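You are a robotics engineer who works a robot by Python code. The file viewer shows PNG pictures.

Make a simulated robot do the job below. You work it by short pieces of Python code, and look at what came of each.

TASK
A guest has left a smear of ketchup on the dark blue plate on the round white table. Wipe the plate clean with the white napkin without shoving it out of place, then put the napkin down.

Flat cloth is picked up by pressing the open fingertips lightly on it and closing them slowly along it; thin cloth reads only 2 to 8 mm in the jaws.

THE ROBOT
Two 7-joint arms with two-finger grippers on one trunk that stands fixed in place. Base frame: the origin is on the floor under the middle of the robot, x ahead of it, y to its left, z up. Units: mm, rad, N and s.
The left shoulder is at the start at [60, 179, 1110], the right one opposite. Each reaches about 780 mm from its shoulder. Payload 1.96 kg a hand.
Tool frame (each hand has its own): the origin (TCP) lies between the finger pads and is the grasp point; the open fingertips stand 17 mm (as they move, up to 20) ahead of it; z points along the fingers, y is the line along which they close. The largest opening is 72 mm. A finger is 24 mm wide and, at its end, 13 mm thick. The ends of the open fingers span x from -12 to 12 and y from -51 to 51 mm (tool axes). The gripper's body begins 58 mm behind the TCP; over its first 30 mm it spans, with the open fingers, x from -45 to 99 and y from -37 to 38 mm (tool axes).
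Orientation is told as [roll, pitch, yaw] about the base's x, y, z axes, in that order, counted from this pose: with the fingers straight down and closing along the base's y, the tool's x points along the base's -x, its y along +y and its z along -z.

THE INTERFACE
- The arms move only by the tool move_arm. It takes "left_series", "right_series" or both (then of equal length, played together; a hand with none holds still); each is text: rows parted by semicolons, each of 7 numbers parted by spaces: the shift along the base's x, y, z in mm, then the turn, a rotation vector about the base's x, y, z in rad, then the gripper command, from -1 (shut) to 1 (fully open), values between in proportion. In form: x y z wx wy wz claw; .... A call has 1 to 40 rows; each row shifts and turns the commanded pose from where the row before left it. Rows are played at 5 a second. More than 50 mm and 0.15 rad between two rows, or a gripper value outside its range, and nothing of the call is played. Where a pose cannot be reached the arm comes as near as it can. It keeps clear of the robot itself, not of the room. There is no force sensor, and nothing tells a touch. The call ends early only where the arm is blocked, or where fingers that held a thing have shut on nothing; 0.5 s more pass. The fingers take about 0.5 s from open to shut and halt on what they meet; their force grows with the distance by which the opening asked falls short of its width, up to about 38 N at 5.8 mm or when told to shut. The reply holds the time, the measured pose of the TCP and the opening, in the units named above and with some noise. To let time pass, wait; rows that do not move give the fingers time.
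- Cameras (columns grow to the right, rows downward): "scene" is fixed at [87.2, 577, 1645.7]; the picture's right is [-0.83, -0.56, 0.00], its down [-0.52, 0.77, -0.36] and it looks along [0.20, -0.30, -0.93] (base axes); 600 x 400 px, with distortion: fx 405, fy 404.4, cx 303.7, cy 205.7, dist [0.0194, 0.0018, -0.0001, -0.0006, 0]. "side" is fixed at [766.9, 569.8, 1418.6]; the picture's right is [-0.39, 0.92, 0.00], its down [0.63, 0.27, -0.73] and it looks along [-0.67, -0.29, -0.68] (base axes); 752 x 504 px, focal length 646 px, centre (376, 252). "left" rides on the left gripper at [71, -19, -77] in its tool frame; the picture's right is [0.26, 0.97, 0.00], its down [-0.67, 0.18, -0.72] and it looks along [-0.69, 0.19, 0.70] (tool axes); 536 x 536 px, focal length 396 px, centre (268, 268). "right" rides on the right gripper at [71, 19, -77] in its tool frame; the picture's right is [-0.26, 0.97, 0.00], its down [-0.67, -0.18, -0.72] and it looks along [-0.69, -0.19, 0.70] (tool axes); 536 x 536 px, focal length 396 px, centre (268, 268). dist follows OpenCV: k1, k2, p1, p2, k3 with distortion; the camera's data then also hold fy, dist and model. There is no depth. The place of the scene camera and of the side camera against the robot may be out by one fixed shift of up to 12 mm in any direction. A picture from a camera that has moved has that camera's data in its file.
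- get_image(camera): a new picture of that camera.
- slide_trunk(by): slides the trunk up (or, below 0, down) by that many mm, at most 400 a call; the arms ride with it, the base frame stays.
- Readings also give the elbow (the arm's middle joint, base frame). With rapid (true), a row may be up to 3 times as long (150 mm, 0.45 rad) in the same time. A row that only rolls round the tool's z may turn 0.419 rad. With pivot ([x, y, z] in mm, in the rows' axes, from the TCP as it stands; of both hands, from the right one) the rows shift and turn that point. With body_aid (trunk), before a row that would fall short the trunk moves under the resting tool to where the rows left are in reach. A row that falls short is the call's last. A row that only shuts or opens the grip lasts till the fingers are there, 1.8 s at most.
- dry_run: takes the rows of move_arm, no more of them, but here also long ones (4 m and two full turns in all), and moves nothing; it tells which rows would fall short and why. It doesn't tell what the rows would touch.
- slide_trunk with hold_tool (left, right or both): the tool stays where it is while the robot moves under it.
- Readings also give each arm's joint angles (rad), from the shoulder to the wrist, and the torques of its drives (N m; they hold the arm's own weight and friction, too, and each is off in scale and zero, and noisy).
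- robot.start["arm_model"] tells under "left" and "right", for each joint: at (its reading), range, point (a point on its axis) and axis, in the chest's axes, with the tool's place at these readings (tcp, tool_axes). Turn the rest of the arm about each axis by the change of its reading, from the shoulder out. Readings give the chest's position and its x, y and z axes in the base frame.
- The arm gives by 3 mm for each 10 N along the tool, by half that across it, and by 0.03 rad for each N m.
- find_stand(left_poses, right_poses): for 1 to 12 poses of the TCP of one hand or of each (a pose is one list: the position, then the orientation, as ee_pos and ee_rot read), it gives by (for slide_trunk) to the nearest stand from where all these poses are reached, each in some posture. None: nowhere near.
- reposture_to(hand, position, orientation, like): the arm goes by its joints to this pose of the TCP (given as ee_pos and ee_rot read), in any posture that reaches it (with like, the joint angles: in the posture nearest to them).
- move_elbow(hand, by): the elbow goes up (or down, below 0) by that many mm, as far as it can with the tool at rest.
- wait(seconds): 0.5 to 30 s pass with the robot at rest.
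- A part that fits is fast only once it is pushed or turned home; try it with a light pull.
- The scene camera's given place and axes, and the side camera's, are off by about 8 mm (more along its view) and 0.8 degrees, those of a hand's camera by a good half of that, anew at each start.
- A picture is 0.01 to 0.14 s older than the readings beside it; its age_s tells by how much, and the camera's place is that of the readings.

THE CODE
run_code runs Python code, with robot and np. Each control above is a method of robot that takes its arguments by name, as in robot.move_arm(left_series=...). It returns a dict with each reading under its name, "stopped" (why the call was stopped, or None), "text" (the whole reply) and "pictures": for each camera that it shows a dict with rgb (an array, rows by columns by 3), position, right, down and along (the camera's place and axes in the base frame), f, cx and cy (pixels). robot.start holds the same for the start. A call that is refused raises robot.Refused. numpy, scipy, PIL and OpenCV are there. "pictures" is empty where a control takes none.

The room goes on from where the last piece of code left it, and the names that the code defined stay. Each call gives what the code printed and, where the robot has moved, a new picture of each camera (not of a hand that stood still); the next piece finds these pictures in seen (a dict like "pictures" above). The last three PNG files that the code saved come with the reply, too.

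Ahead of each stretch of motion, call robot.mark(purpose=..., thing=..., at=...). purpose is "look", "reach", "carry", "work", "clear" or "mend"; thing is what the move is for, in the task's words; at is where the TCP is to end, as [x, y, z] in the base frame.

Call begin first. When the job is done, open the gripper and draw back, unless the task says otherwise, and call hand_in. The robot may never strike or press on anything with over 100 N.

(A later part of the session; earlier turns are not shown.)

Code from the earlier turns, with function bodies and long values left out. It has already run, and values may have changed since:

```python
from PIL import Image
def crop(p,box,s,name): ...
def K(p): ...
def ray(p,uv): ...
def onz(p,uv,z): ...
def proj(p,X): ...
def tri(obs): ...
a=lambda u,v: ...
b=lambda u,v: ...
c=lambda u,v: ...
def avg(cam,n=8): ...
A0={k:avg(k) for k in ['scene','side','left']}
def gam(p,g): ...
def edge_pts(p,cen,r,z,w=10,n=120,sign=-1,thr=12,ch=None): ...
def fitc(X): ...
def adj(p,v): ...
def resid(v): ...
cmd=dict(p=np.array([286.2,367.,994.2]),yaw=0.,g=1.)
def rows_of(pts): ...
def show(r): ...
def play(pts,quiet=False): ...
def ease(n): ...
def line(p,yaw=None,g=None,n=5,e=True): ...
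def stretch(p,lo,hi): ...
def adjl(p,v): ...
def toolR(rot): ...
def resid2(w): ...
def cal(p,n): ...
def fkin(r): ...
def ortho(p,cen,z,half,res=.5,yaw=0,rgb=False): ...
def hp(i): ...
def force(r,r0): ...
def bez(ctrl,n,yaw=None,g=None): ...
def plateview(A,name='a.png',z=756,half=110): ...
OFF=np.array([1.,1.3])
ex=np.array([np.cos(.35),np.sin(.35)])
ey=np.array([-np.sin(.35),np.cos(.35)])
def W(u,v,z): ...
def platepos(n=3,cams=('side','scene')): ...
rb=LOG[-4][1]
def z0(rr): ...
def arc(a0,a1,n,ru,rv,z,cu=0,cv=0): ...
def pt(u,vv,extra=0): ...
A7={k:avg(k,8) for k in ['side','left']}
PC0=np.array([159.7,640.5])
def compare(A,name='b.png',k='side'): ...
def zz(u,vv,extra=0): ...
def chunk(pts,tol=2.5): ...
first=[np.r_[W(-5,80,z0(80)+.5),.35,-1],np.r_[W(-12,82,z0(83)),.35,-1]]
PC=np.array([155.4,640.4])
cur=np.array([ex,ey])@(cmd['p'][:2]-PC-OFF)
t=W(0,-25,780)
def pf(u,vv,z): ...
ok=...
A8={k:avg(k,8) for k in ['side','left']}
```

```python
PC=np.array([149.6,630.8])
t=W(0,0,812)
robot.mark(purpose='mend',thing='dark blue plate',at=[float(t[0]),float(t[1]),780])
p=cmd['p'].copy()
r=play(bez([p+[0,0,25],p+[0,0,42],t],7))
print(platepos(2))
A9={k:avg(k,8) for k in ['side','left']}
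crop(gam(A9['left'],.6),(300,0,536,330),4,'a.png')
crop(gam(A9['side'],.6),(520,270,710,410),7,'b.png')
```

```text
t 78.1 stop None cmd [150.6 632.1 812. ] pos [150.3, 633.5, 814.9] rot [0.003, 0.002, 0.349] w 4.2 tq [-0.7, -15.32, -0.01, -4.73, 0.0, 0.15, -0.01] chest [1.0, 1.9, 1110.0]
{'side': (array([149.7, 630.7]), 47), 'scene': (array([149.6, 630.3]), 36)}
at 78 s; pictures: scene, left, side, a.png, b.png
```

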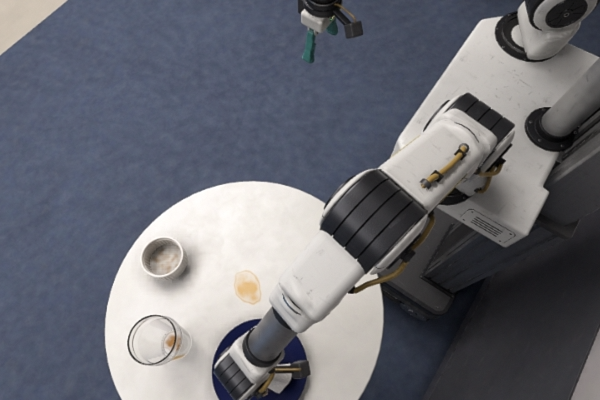

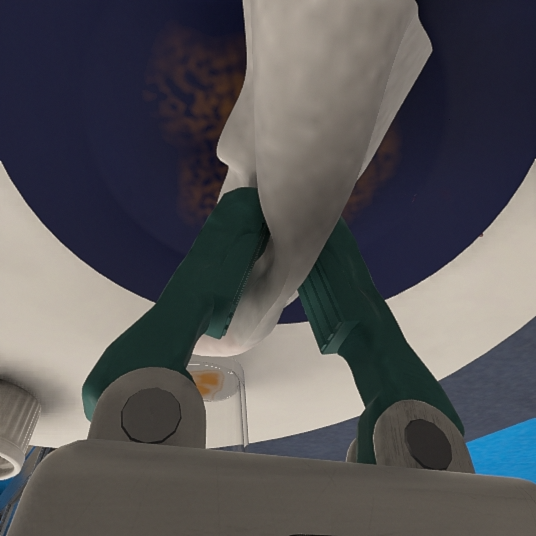

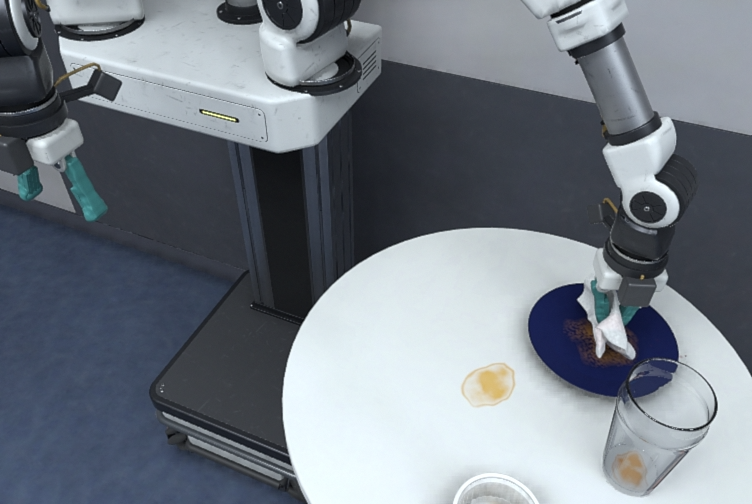

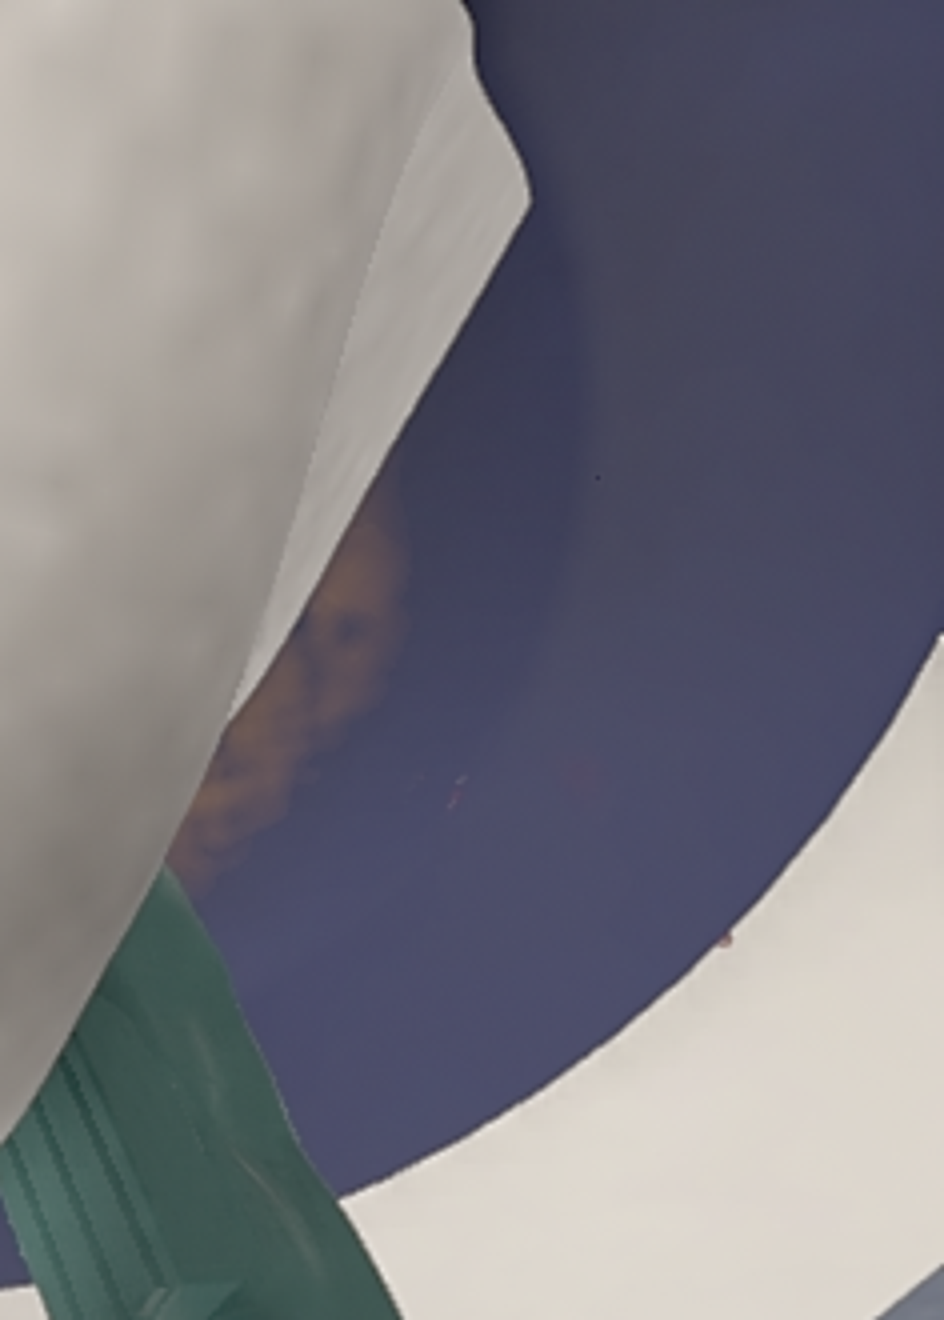

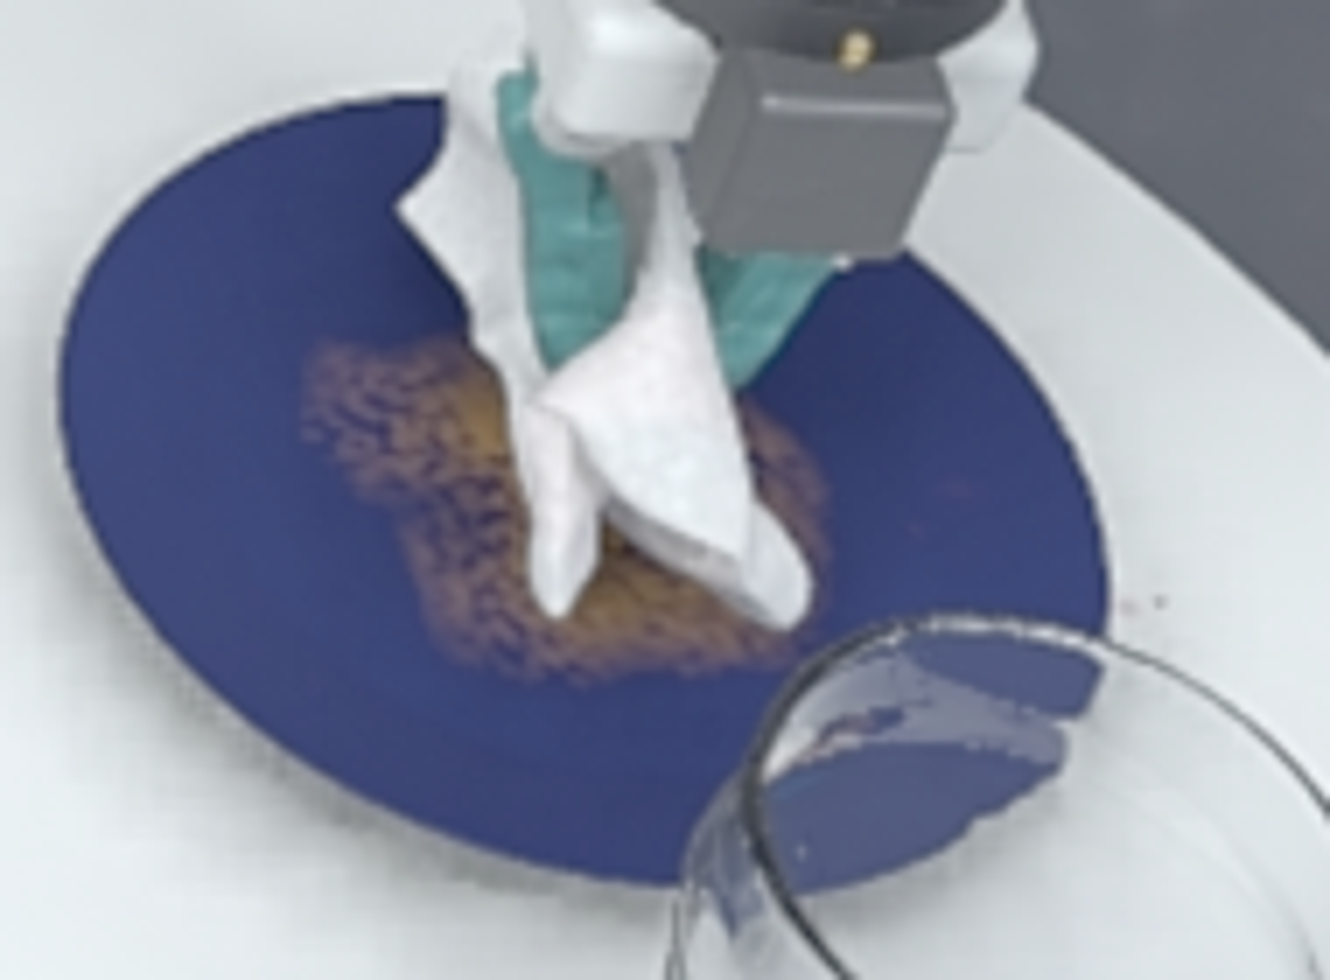

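```python
pl9=cal(A9['left'],'left')
specks=[onz(pl9,(300+457/4,793/4),757),onz(pl9,(300+583/4,780/4),759.5)]
print([np.array([ex,ey])@(s[:2]-PC) for s in specks], 'table drops',onz(cal(A9['side'],'side'),(520+1160/7-.5,270+600/7-.5),747.3),onz(cal(A9['side'],'side'),(520+1128/7-.5,270+607/7-.5),747.3))
t=np.r_[PC0+OFF,779]
robot.mark(purpose='mend',thing='dark blue plate',at=[float(x) for x in t])
dn=line(W(0,0,776.3),n=6)
d=PC0-PC
r=play(dn+[np.r_[dn[-1][:2]+d*s,776.3,.35,-1] for s in ease(5)]);print(force(r,rb));print(platepos(2))
```

```text
[array([ 5.145, 65.509]), array([-1.004, 75.553])] table drops [122.588 738.023 747.3  ] [126.714 732.674 747.3  ]
t 80.7 stop None cmd [160.7 641.8 776.3] pos [159.0, 640.8, 782.4] rot [0.003, 0.004, 0.349] w 4.2 tq [-1.0, -14.68, 0.16, -3.7, 0.07, -0.22, -0.01] chest [0.9, 1.4, 1110.0]
[-1.535 -1.178  2.267]
{'side': (array([149.8, 630.7]), 45), 'scene': (array([149.7, 630.3]), 32)}
at 82 s; pictures: scene, left, side
```

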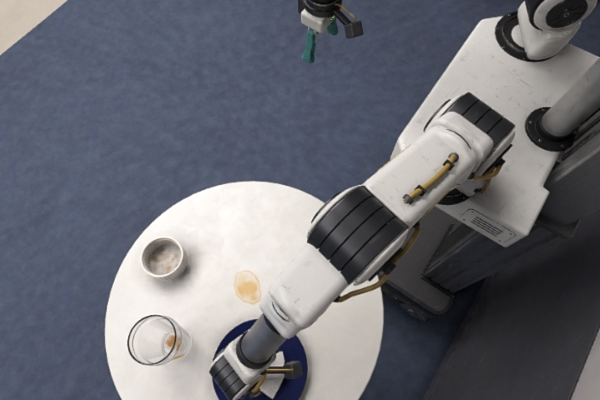

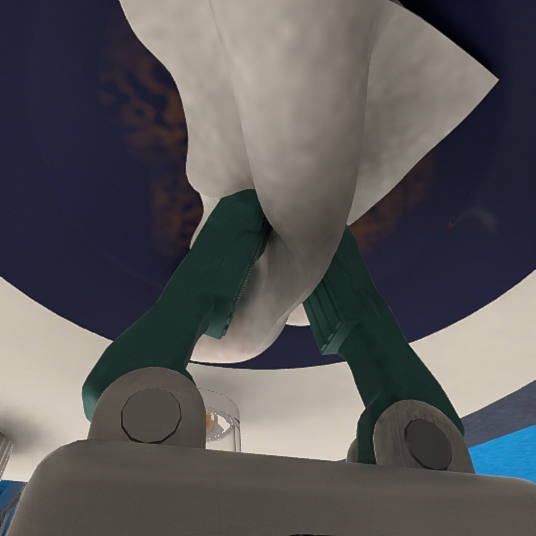

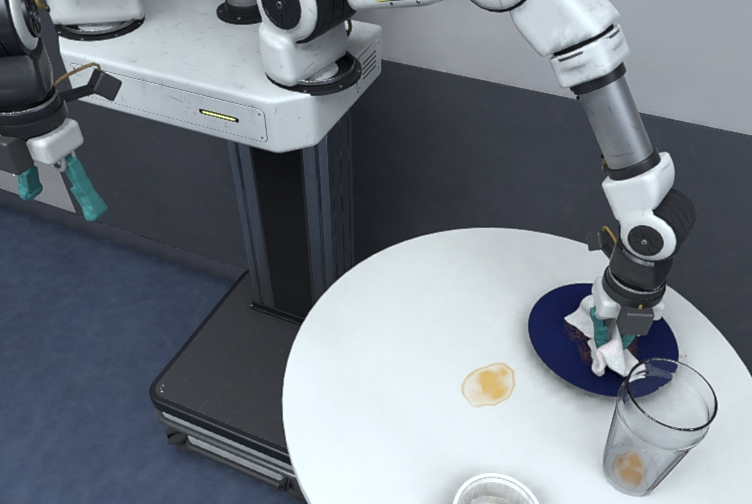

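```python
dirv=(PC0-PC)/np.linalg.norm(PC0-PC)
t=np.r_[PC+OFF+dirv*68,781]
robot.mark(purpose='mend',thing='dark blue plate',at=[float(x) for x in t])
def rad(s,z=776.3): return np.r_[PC+OFF+dirv*s,z,.35,-1]
r=play([rad(s) for s in [19,27,35,43,49,54,58]]);print(force(r,rb));pp=platepos(1);print(pp)
```

```text
t 83.8 stop None cmd [192.432 672.275 776.3  ] pos [191.9, 671.8, 780.4] rot [0.003, 0.004, 0.349] w 4.2 tq [-0.87, -15.74, 0.15, -4.28, 0.05, -0.22, -0.02] chest [1.1, 1.5, 1110.0]
[-1.461 -1.47   0.18 ]
{'side': (array([153.9, 634.1]), 45), 'scene': (array([157.4, 631.6]), 8)}
at 84 s; pictures: scene, left, side
```

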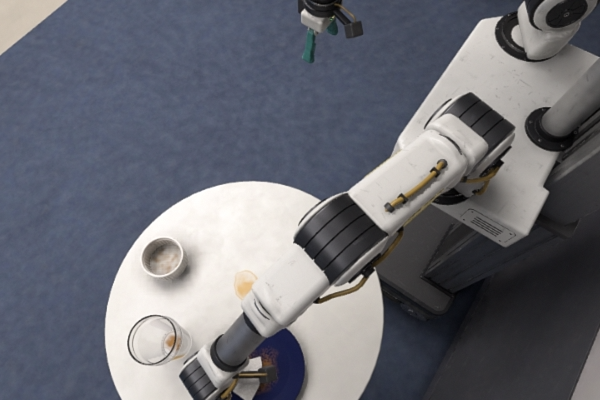

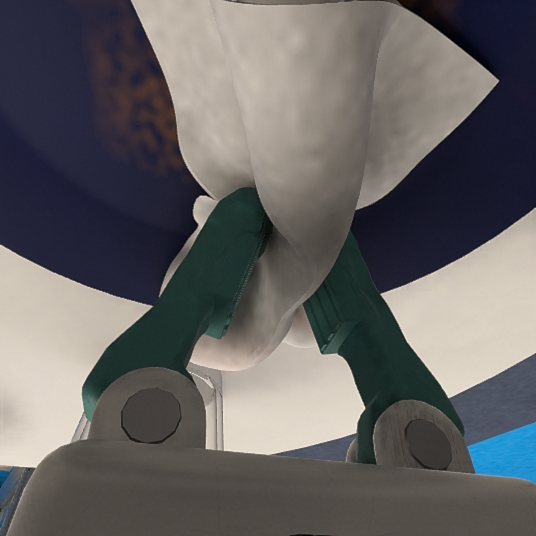

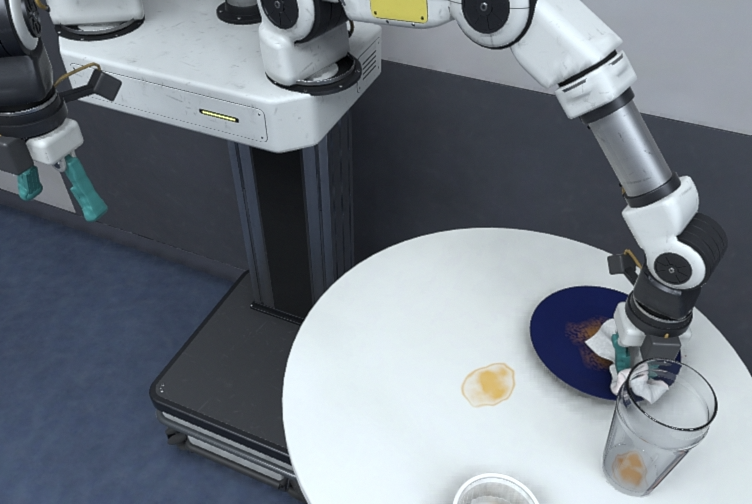

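```python
PC=pp['side'][0].copy()
t=cmd['p']+np.r_[PC0-PC,0]
robot.mark(purpose='mend',thing='dark blue plate',at=[float(x) for x in t])
r=play(line(t,n=3));PC=PC0.copy();pp=platepos(1,('side',));print(pp);PC=pp['side'][0].copy()
t=W(2,78,815)
robot.mark(purpose='work',thing='smear of ketchup on the dark blue plate',at=[float(t[0]),float(t[1]),789])
p=cmd['p'].copy()
r=play(bez([p+[0,0,25],p+[-5,0,45],t],7))
print(platepos(2,('side',)))
A10={k:avg(k,8) for k in ['side','left']}
compare(A10,'a.png')
crop(gam(A10['side'],.6),(520,270,710,410),7,'b.png')
```

```text
t 85.1 stop None cmd [198.232 678.675 776.3  ] pos [197.5, 677.7, 781.2] rot [0.003, 0.004, 0.349] w 4.2 tq [-1.27, -15.61, 0.07, -4.52, 0.08, -0.2, 0.02] chest [1.0, 1.5, 1110.0]
{'side': (array([158. , 637.9]), 45)}
t 87.2 stop None cmd [134.133 713.157 815.   ] pos [132.9, 713.0, 817.6] rot [0.001, 0.002, 0.349] w 4.2 tq [-1.07, -18.17, -0.28, -5.16, -0.08, 0.03, 0.02] chest [0.9, 2.5, 1110.0]
{'side': (array([157.9, 637.9]), 48)}
plate pose [158.064 637.817] 6.465270255673867 -0.999030627630425
gain [0.992 0.989 0.994]
(0, -35) [43.6 42.4 79.6] [43.3 42.1 79. ]
(0, -22) [63.1 50.7 76.5] [61.7 51.4 76.4]
(20, 0) [136.   98.3  65. ] [134.8  97.5  63.6]
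(-20, 0) [145.4 105.6  65.8] [142.3 103.   63.8]
(0, 22) [138.5 100.5  67.6] [133.8  97.8  64.6]
(0, 35) [78.9 61.7 76.6] [69.7 54.5 67.1]
(0, 55) [26.7 34.6 80. ] [18.6 23.8 57.9]
(0, 72) [25.8 34.3 80.4] [17.1 20.5 45.1]
(0, 82) [25.9 34.5 80.4] [175.5 178.4 183. ]
(0, 90) [25.8 34.4 80.4] [188.  187.  192.3]
at 91 s; pictures: scene, left, side, a.png, b.png
```

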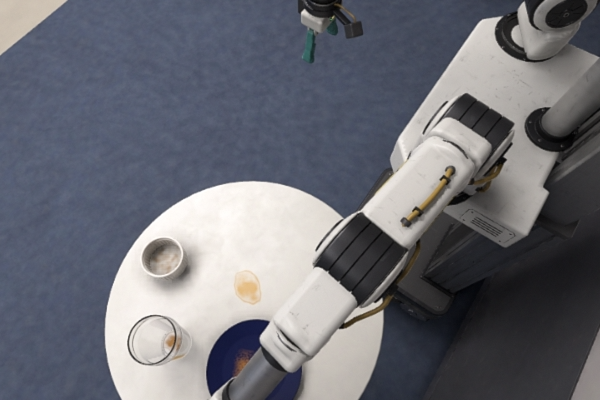

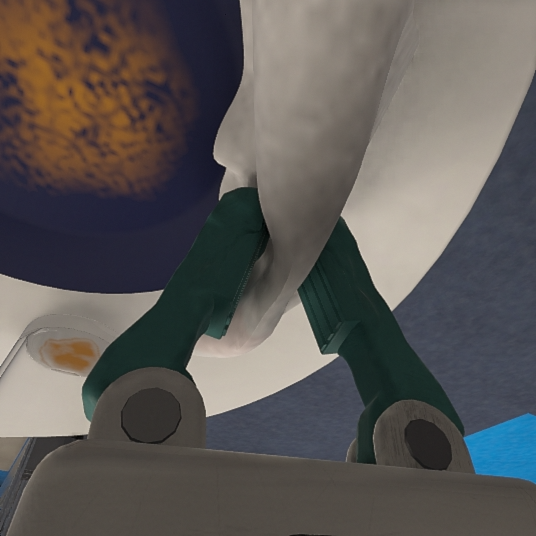

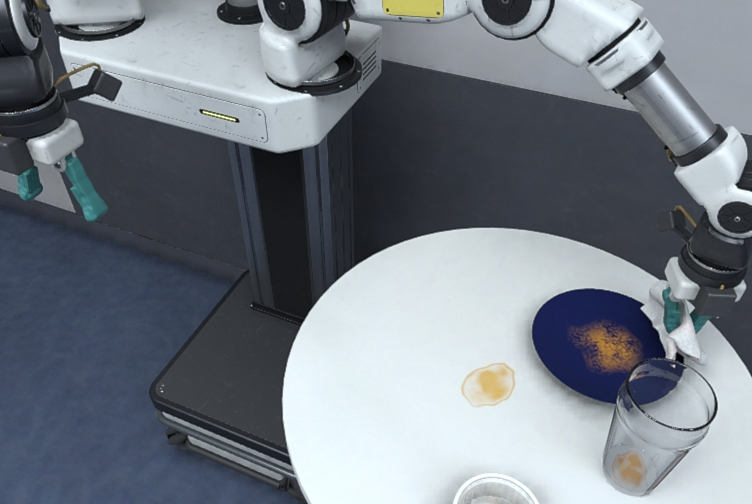

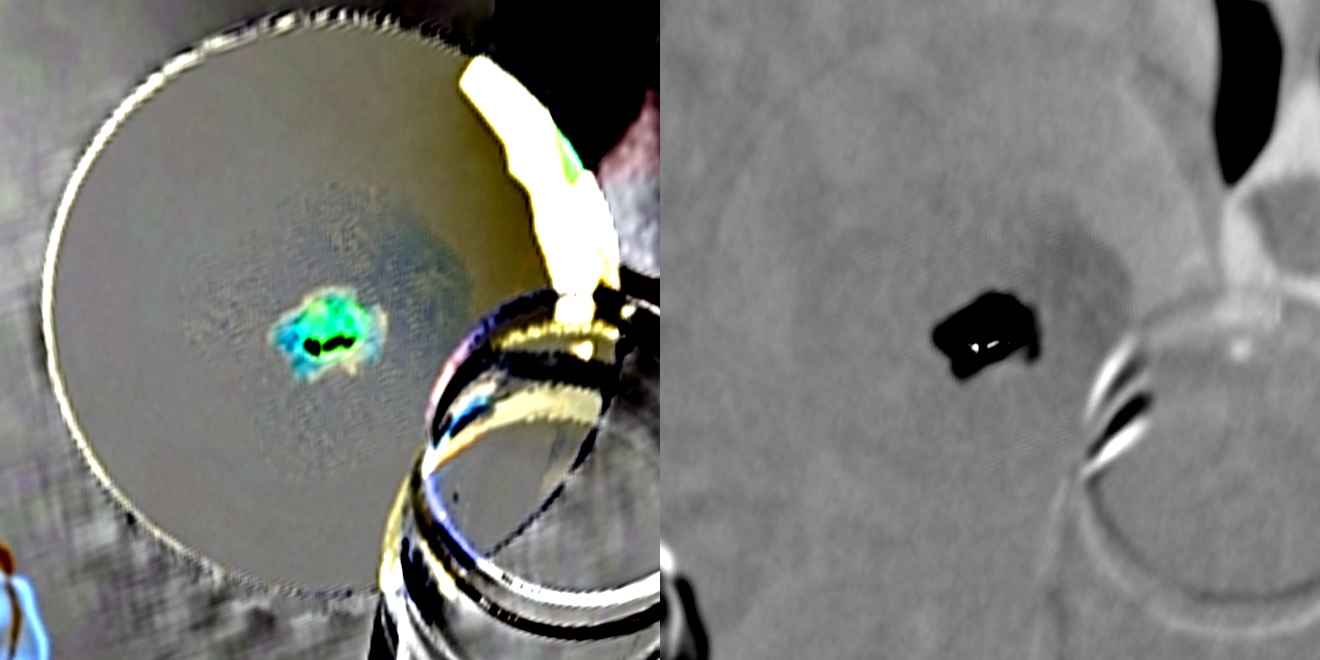

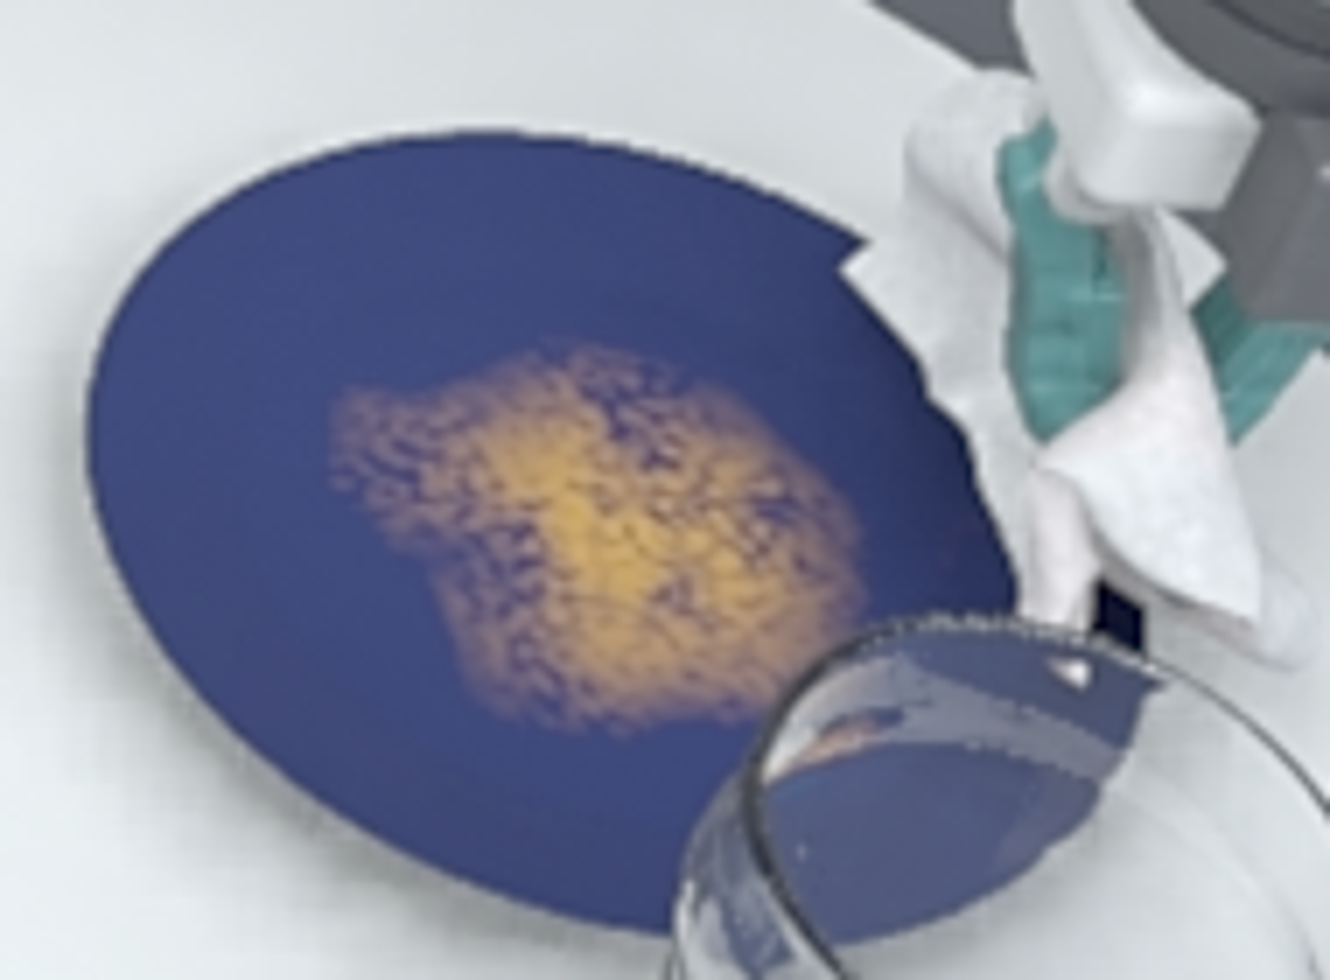

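```python
PC=np.array([158.0,637.9])
t=W(2,50,781)
robot.mark(purpose='work',thing='smear of ketchup on the dark blue plate',at=[float(x) for x in t])
ok=chunk(line(W(2,79,z0(79)-.6),n=5)+[pf(2,vv,z0(vv)-.8) for vv in np.linspace(79,65,8)[1:]])
if ok: ok=chunk([pf(2,vv,z0(vv)-.6) for vv in np.linspace(65,52,6)[1:]])
p=cmd['p'].copy()
robot.mark(purpose='carry',thing='white napkin',at=[365,423,778])
r=play(bez([p+[0,0,40],p+[10,-30,70],[270,520,850]],10))
print(platepos(2))
A11={k:avg(k,10) for k in ['side','scene']}
compare(A11,'a.png');compare(A11,'c.png','scene')
crop(gam(A11['side'],.6),(520,270,710,410),7,'b.png')
```

```text
t 94.0 stop None cmd [138.59  700.945 782.215] pos [137.9, 700.8, 786.9] rot [0.003, 0.002, 0.349] w 4.2 tq [-0.45, -17.31, -0.05, -5.01, 0.02, 0.19, -0.04] chest [1.0, 2.2, 1110.0]
   plate [158.  637.9]
t 95.8 stop None cmd [143.048 688.733 778.4  ] pos [142.4, 689.0, 781.9] rot [0.004, 0.002, 0.349] w 4.2 tq [-0.86, -15.68, 0.1, -4.62, 0.06, 0.24, -0.05] chest [0.9, 2.1, 1110.0]
   plate [158.  637.9]
t 98.5 stop None cmd [270. 520. 850.] pos [271.9, 521.1, 850.0] rot [0.0, -0.001, 0.347] w 4.2 tq [-0.52, -13.2, 0.04, -4.25, 0.05, 0.15, -0.07] chest [2.0, 3.1, 1109.6]
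{'side': (array([158. , 637.7]), 44), 'scene': (array([158.1, 637.5]), 50)}
plate pose [158.11  637.819] 6.605611724436647 -0.9987543668681423
gain [0.889 0.949 1.131]
(0, -35) [43.6 42.4 79.6] [35.6 34.5 66.5]
(0, -22) [63.1 50.7 76.5] [52.7 43.9 66.4]
(20, 0) [136.   98.3  65. ] [125.9  91.1  59.7]
(-20, 0) [145.4 105.6  65.8] [125.5  90.8  56.2]
(0, 22) [138.5 100.5  67.6] [130.3  95.1  63.1]
(0, 35) [78.9 61.7 76.6] [72.7 57.  70.5]
(0, 55) [26.7 34.6 80. ] [25.  32.1 74.7]
(0, 72) [25.8 34.3 80.4] [24.4 31.9 75.5]
(0, 82) [25.9 34.5 80.4] [24.6 31.9 76.3]
(0, 90) [25.8 34.4 80.4] [24.6 32.  76.5]
plate pose [158.101 637.887] 6.493431723146001 -0.9986480488546732
gain [1.058 1.064 1.096]
(0, -35) [45.3 41.2 70.7] [45.6 41.1 71.2]
(0, -22) [63.1 47.6 67.5] [63.5 50.  70. ]
(20, 0) [137.6  92.9  59. ] [151.6 102.4  64.7]
(-20, 0) [145.3  98.6  60. ] [152.8 103.6  63. ]
(0, 22) [137.4  92.5  60.1] [155.7 107.3  69.3]
(0, 35) [83.9 61.4 67.1] [93.6 68.7 74.6]
(0, 55) [30.3 32.3 62.7] [35.3 36.9 71.1]
(0, 72) [0. 0. 0.] [0. 0. 0.]
(0, 82) [0. 0. 0.] [0. 0. 0.]
(0, 90) [0. 0. 0.] [0. 0. 0.]
at 99 s; pictures: scene, left, side, a.png, c.png, b.png
```

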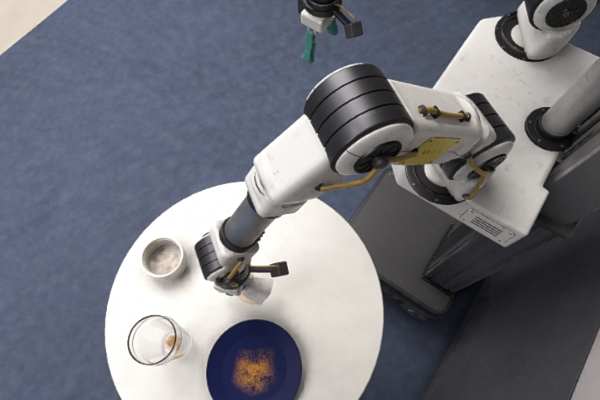

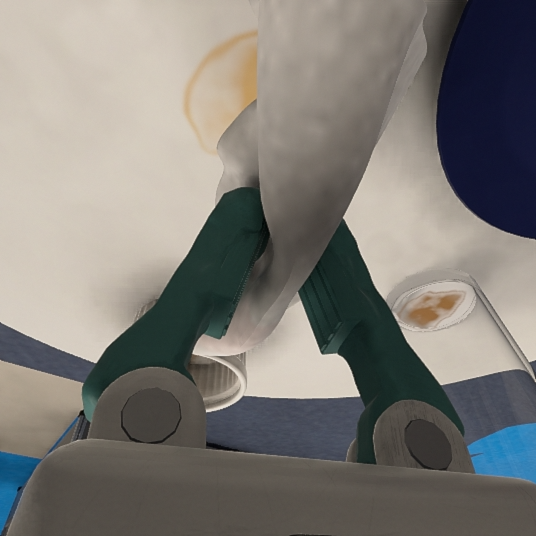

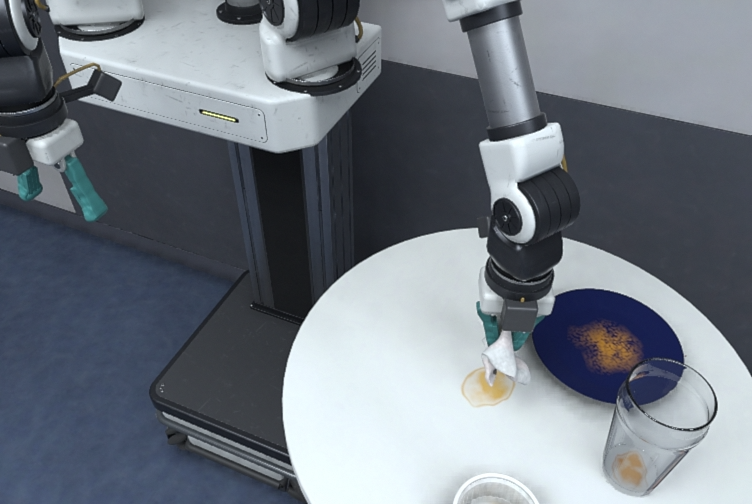

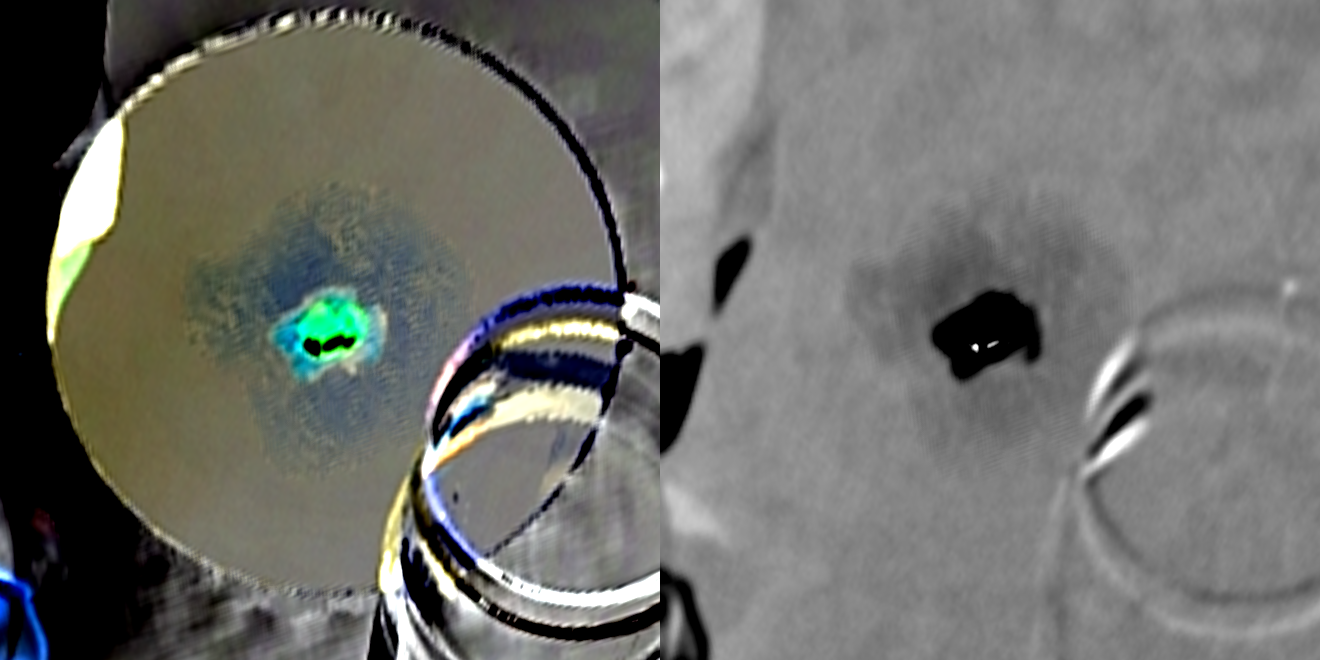

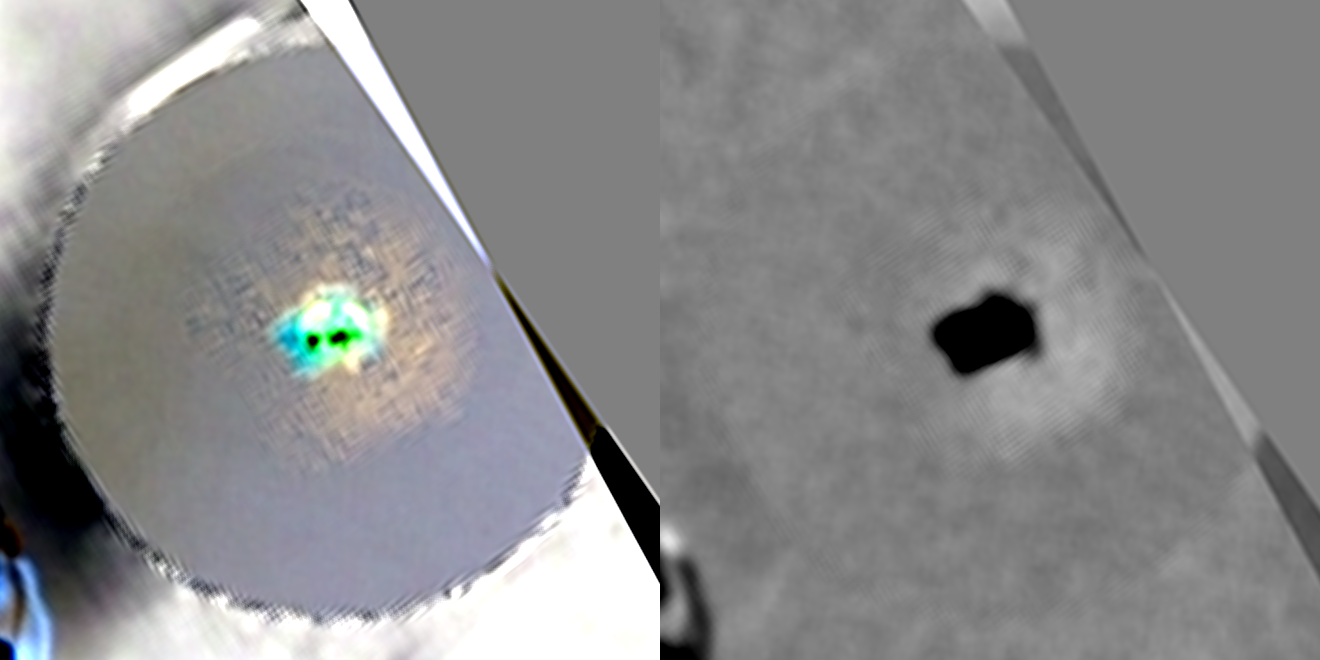

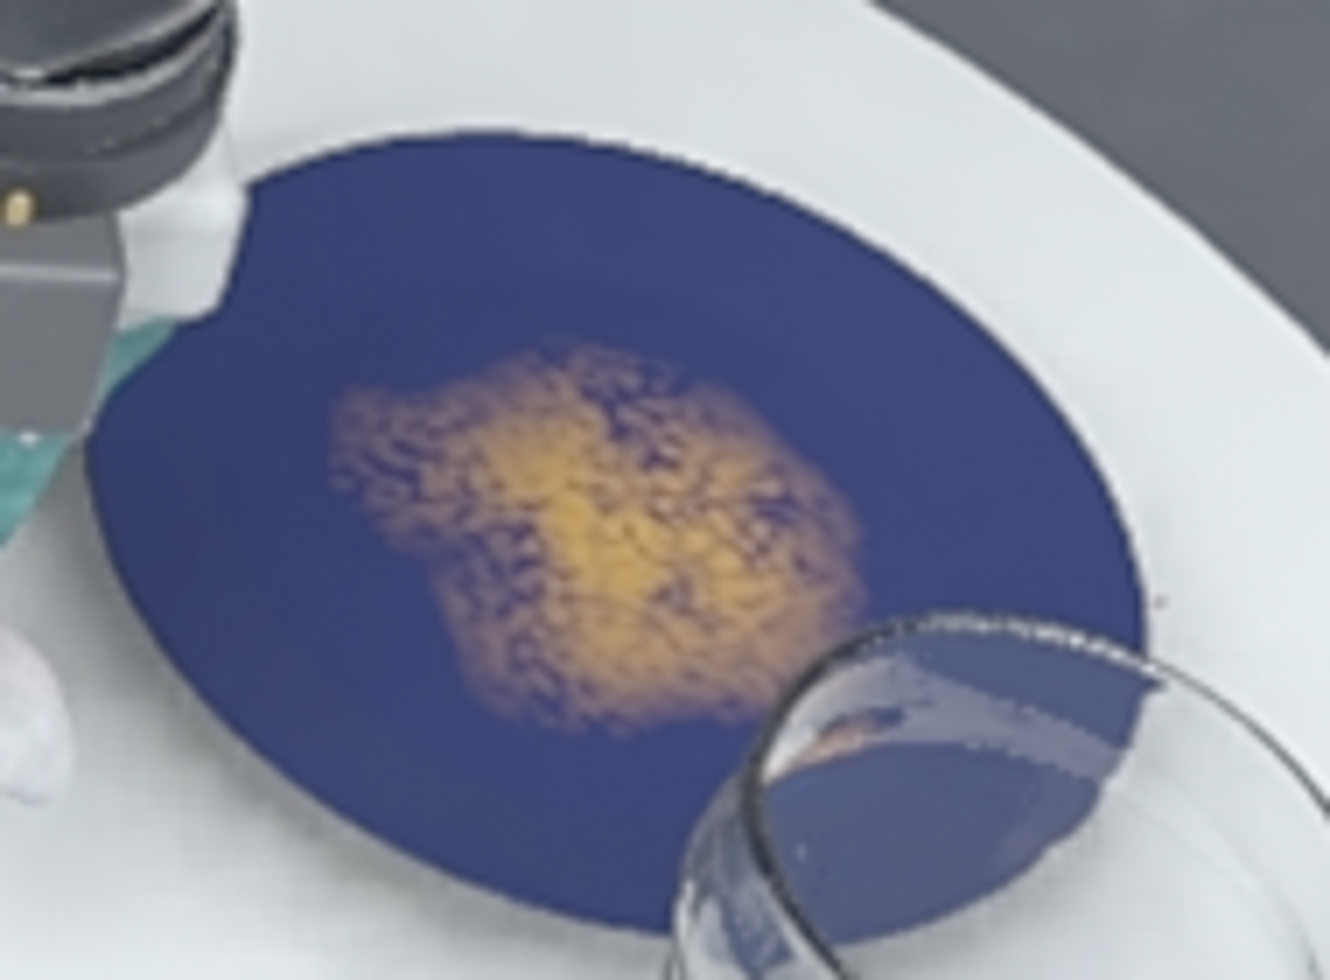

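```python
robot.mark(purpose='carry',thing='white napkin',at=[365,422,776])
r=play(bez([[350,438,850],[366,423,830],[366,423,774]],9))
robot.mark(purpose='clear',thing='white napkin',at=[340,400,930])
r=play([[366,423,774,.35,0.7]])
r=play(bez([[366,423,860],[340,400,930]],8,g=1))
A12={k:avg(k,8) for k in ['side','scene']}
print(platepos(2))
crop(A12['side'],(272,214,752,504),3,'b.png')
crop(A12['scene'],(90,160,400,400),4,'a.png')
```

```text
t 101.0 stop None cmd [366. 423. 774.] pos [366.5, 424.3, 778.3] rot [0.0, -0.001, 0.347] w 4.2 tq [-0.48, -13.17, 0.0, -3.22, 0.02, 0.15, -0.05] chest [2.4, 2.7, 1109.6]
t 102.2 stop None cmd [366. 423. 774.] pos [367.1, 424.0, 778.3] rot [-0.002, 0.004, 0.35] w 61.5 tq [-0.71, -14.3, -0.28, -3.12, 0.02, 0.09, -0.02] chest [2.1, 1.2, 1109.6]
t 104.2 stop None cmd [340. 400. 930.] pos [340.8, 400.2, 931.0] rot [0.002, -0.004, 0.346] w 70.7 tq [-1.21, -10.45, -0.18, -4.61, 0.01, 0.16, 0.02] chest [1.7, 1.0, 1109.6]
{'side': (array([158. , 637.8]), 63), 'scene': (array([158. , 637.7]), 49)}
at 104 s; pictures: scene, left, side, b.png, a.png
```

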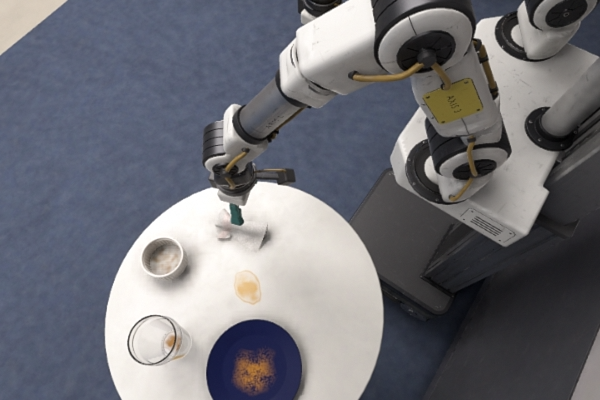

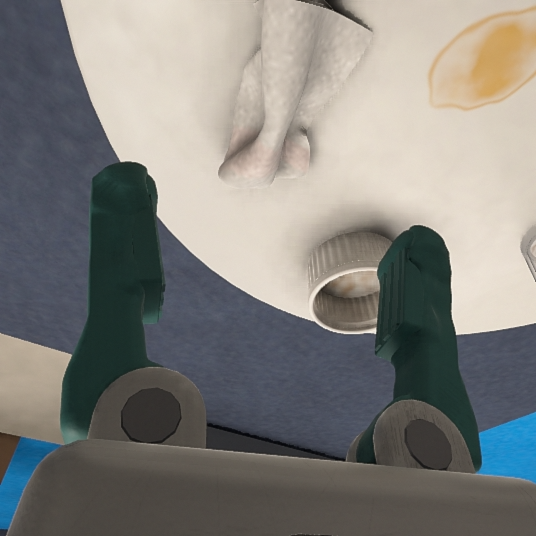

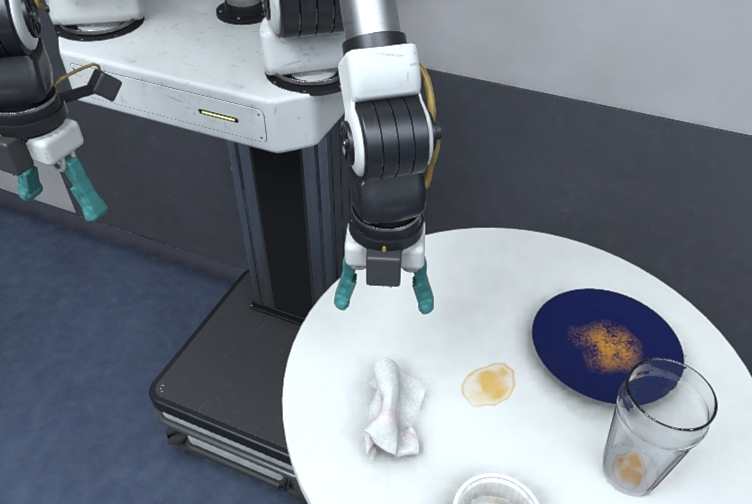

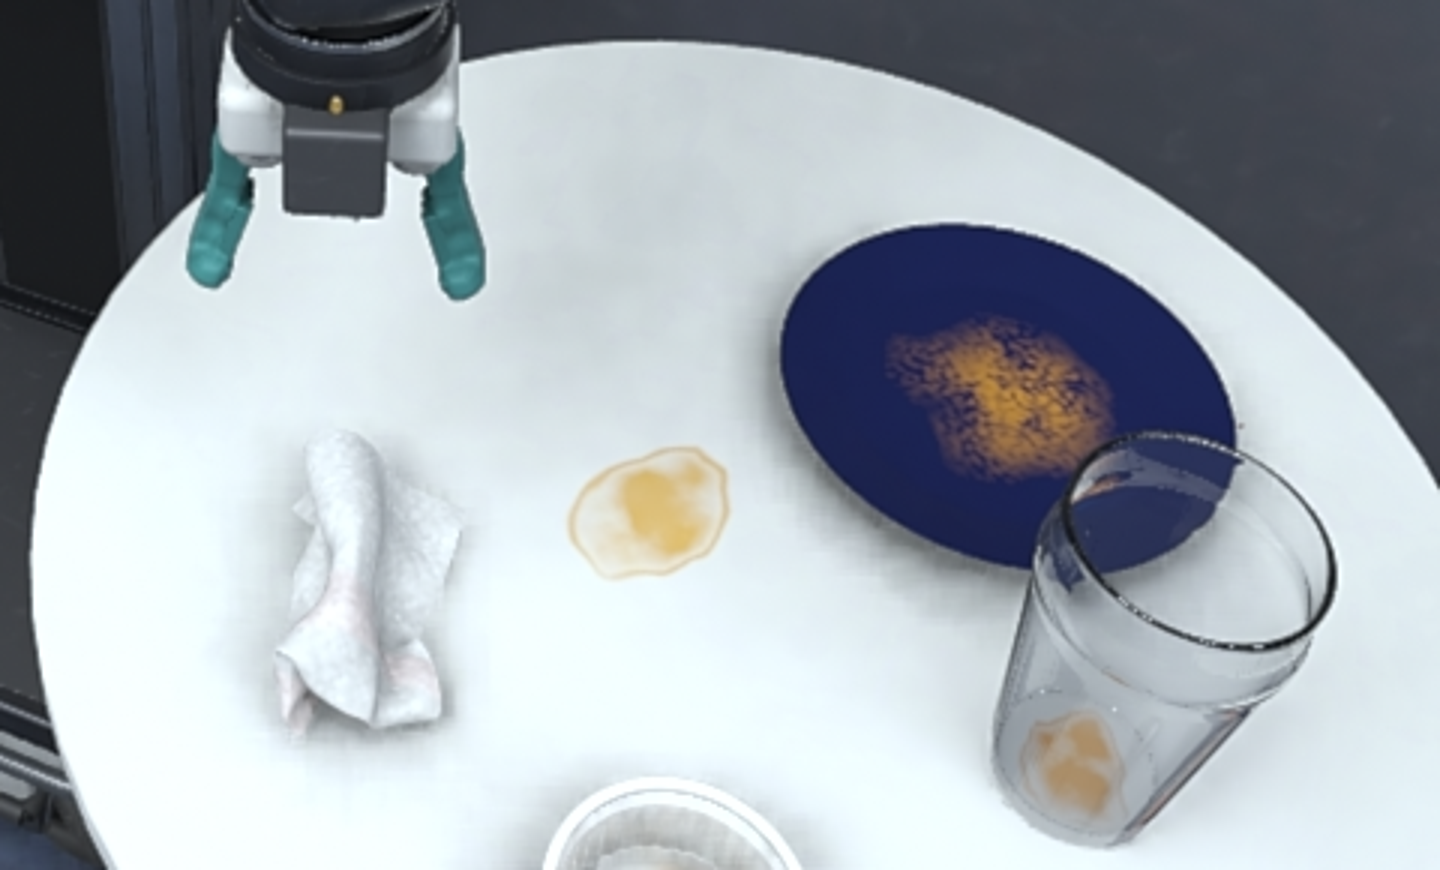

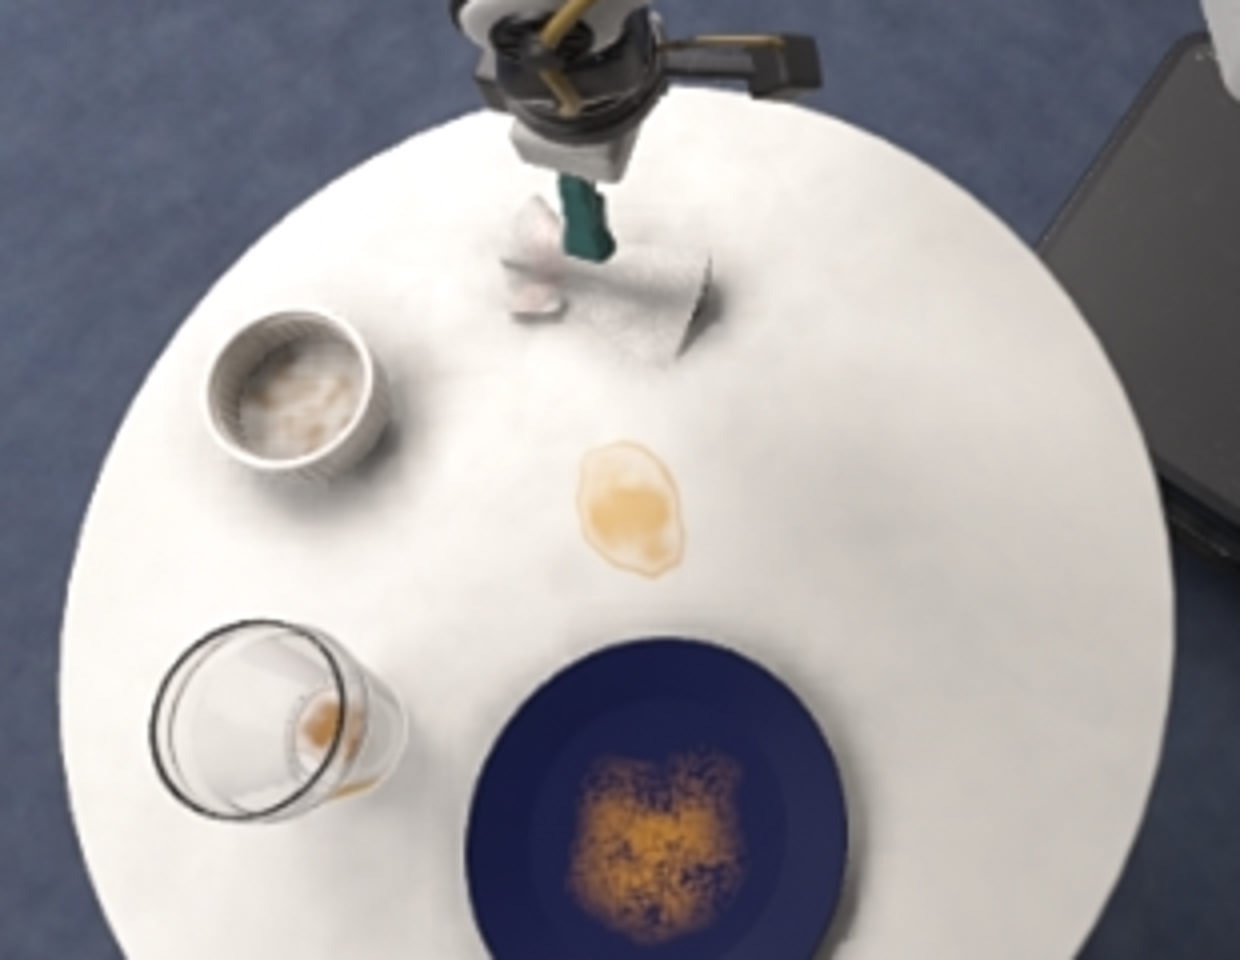

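Request:
hand_in()

```text
Handed in.
```

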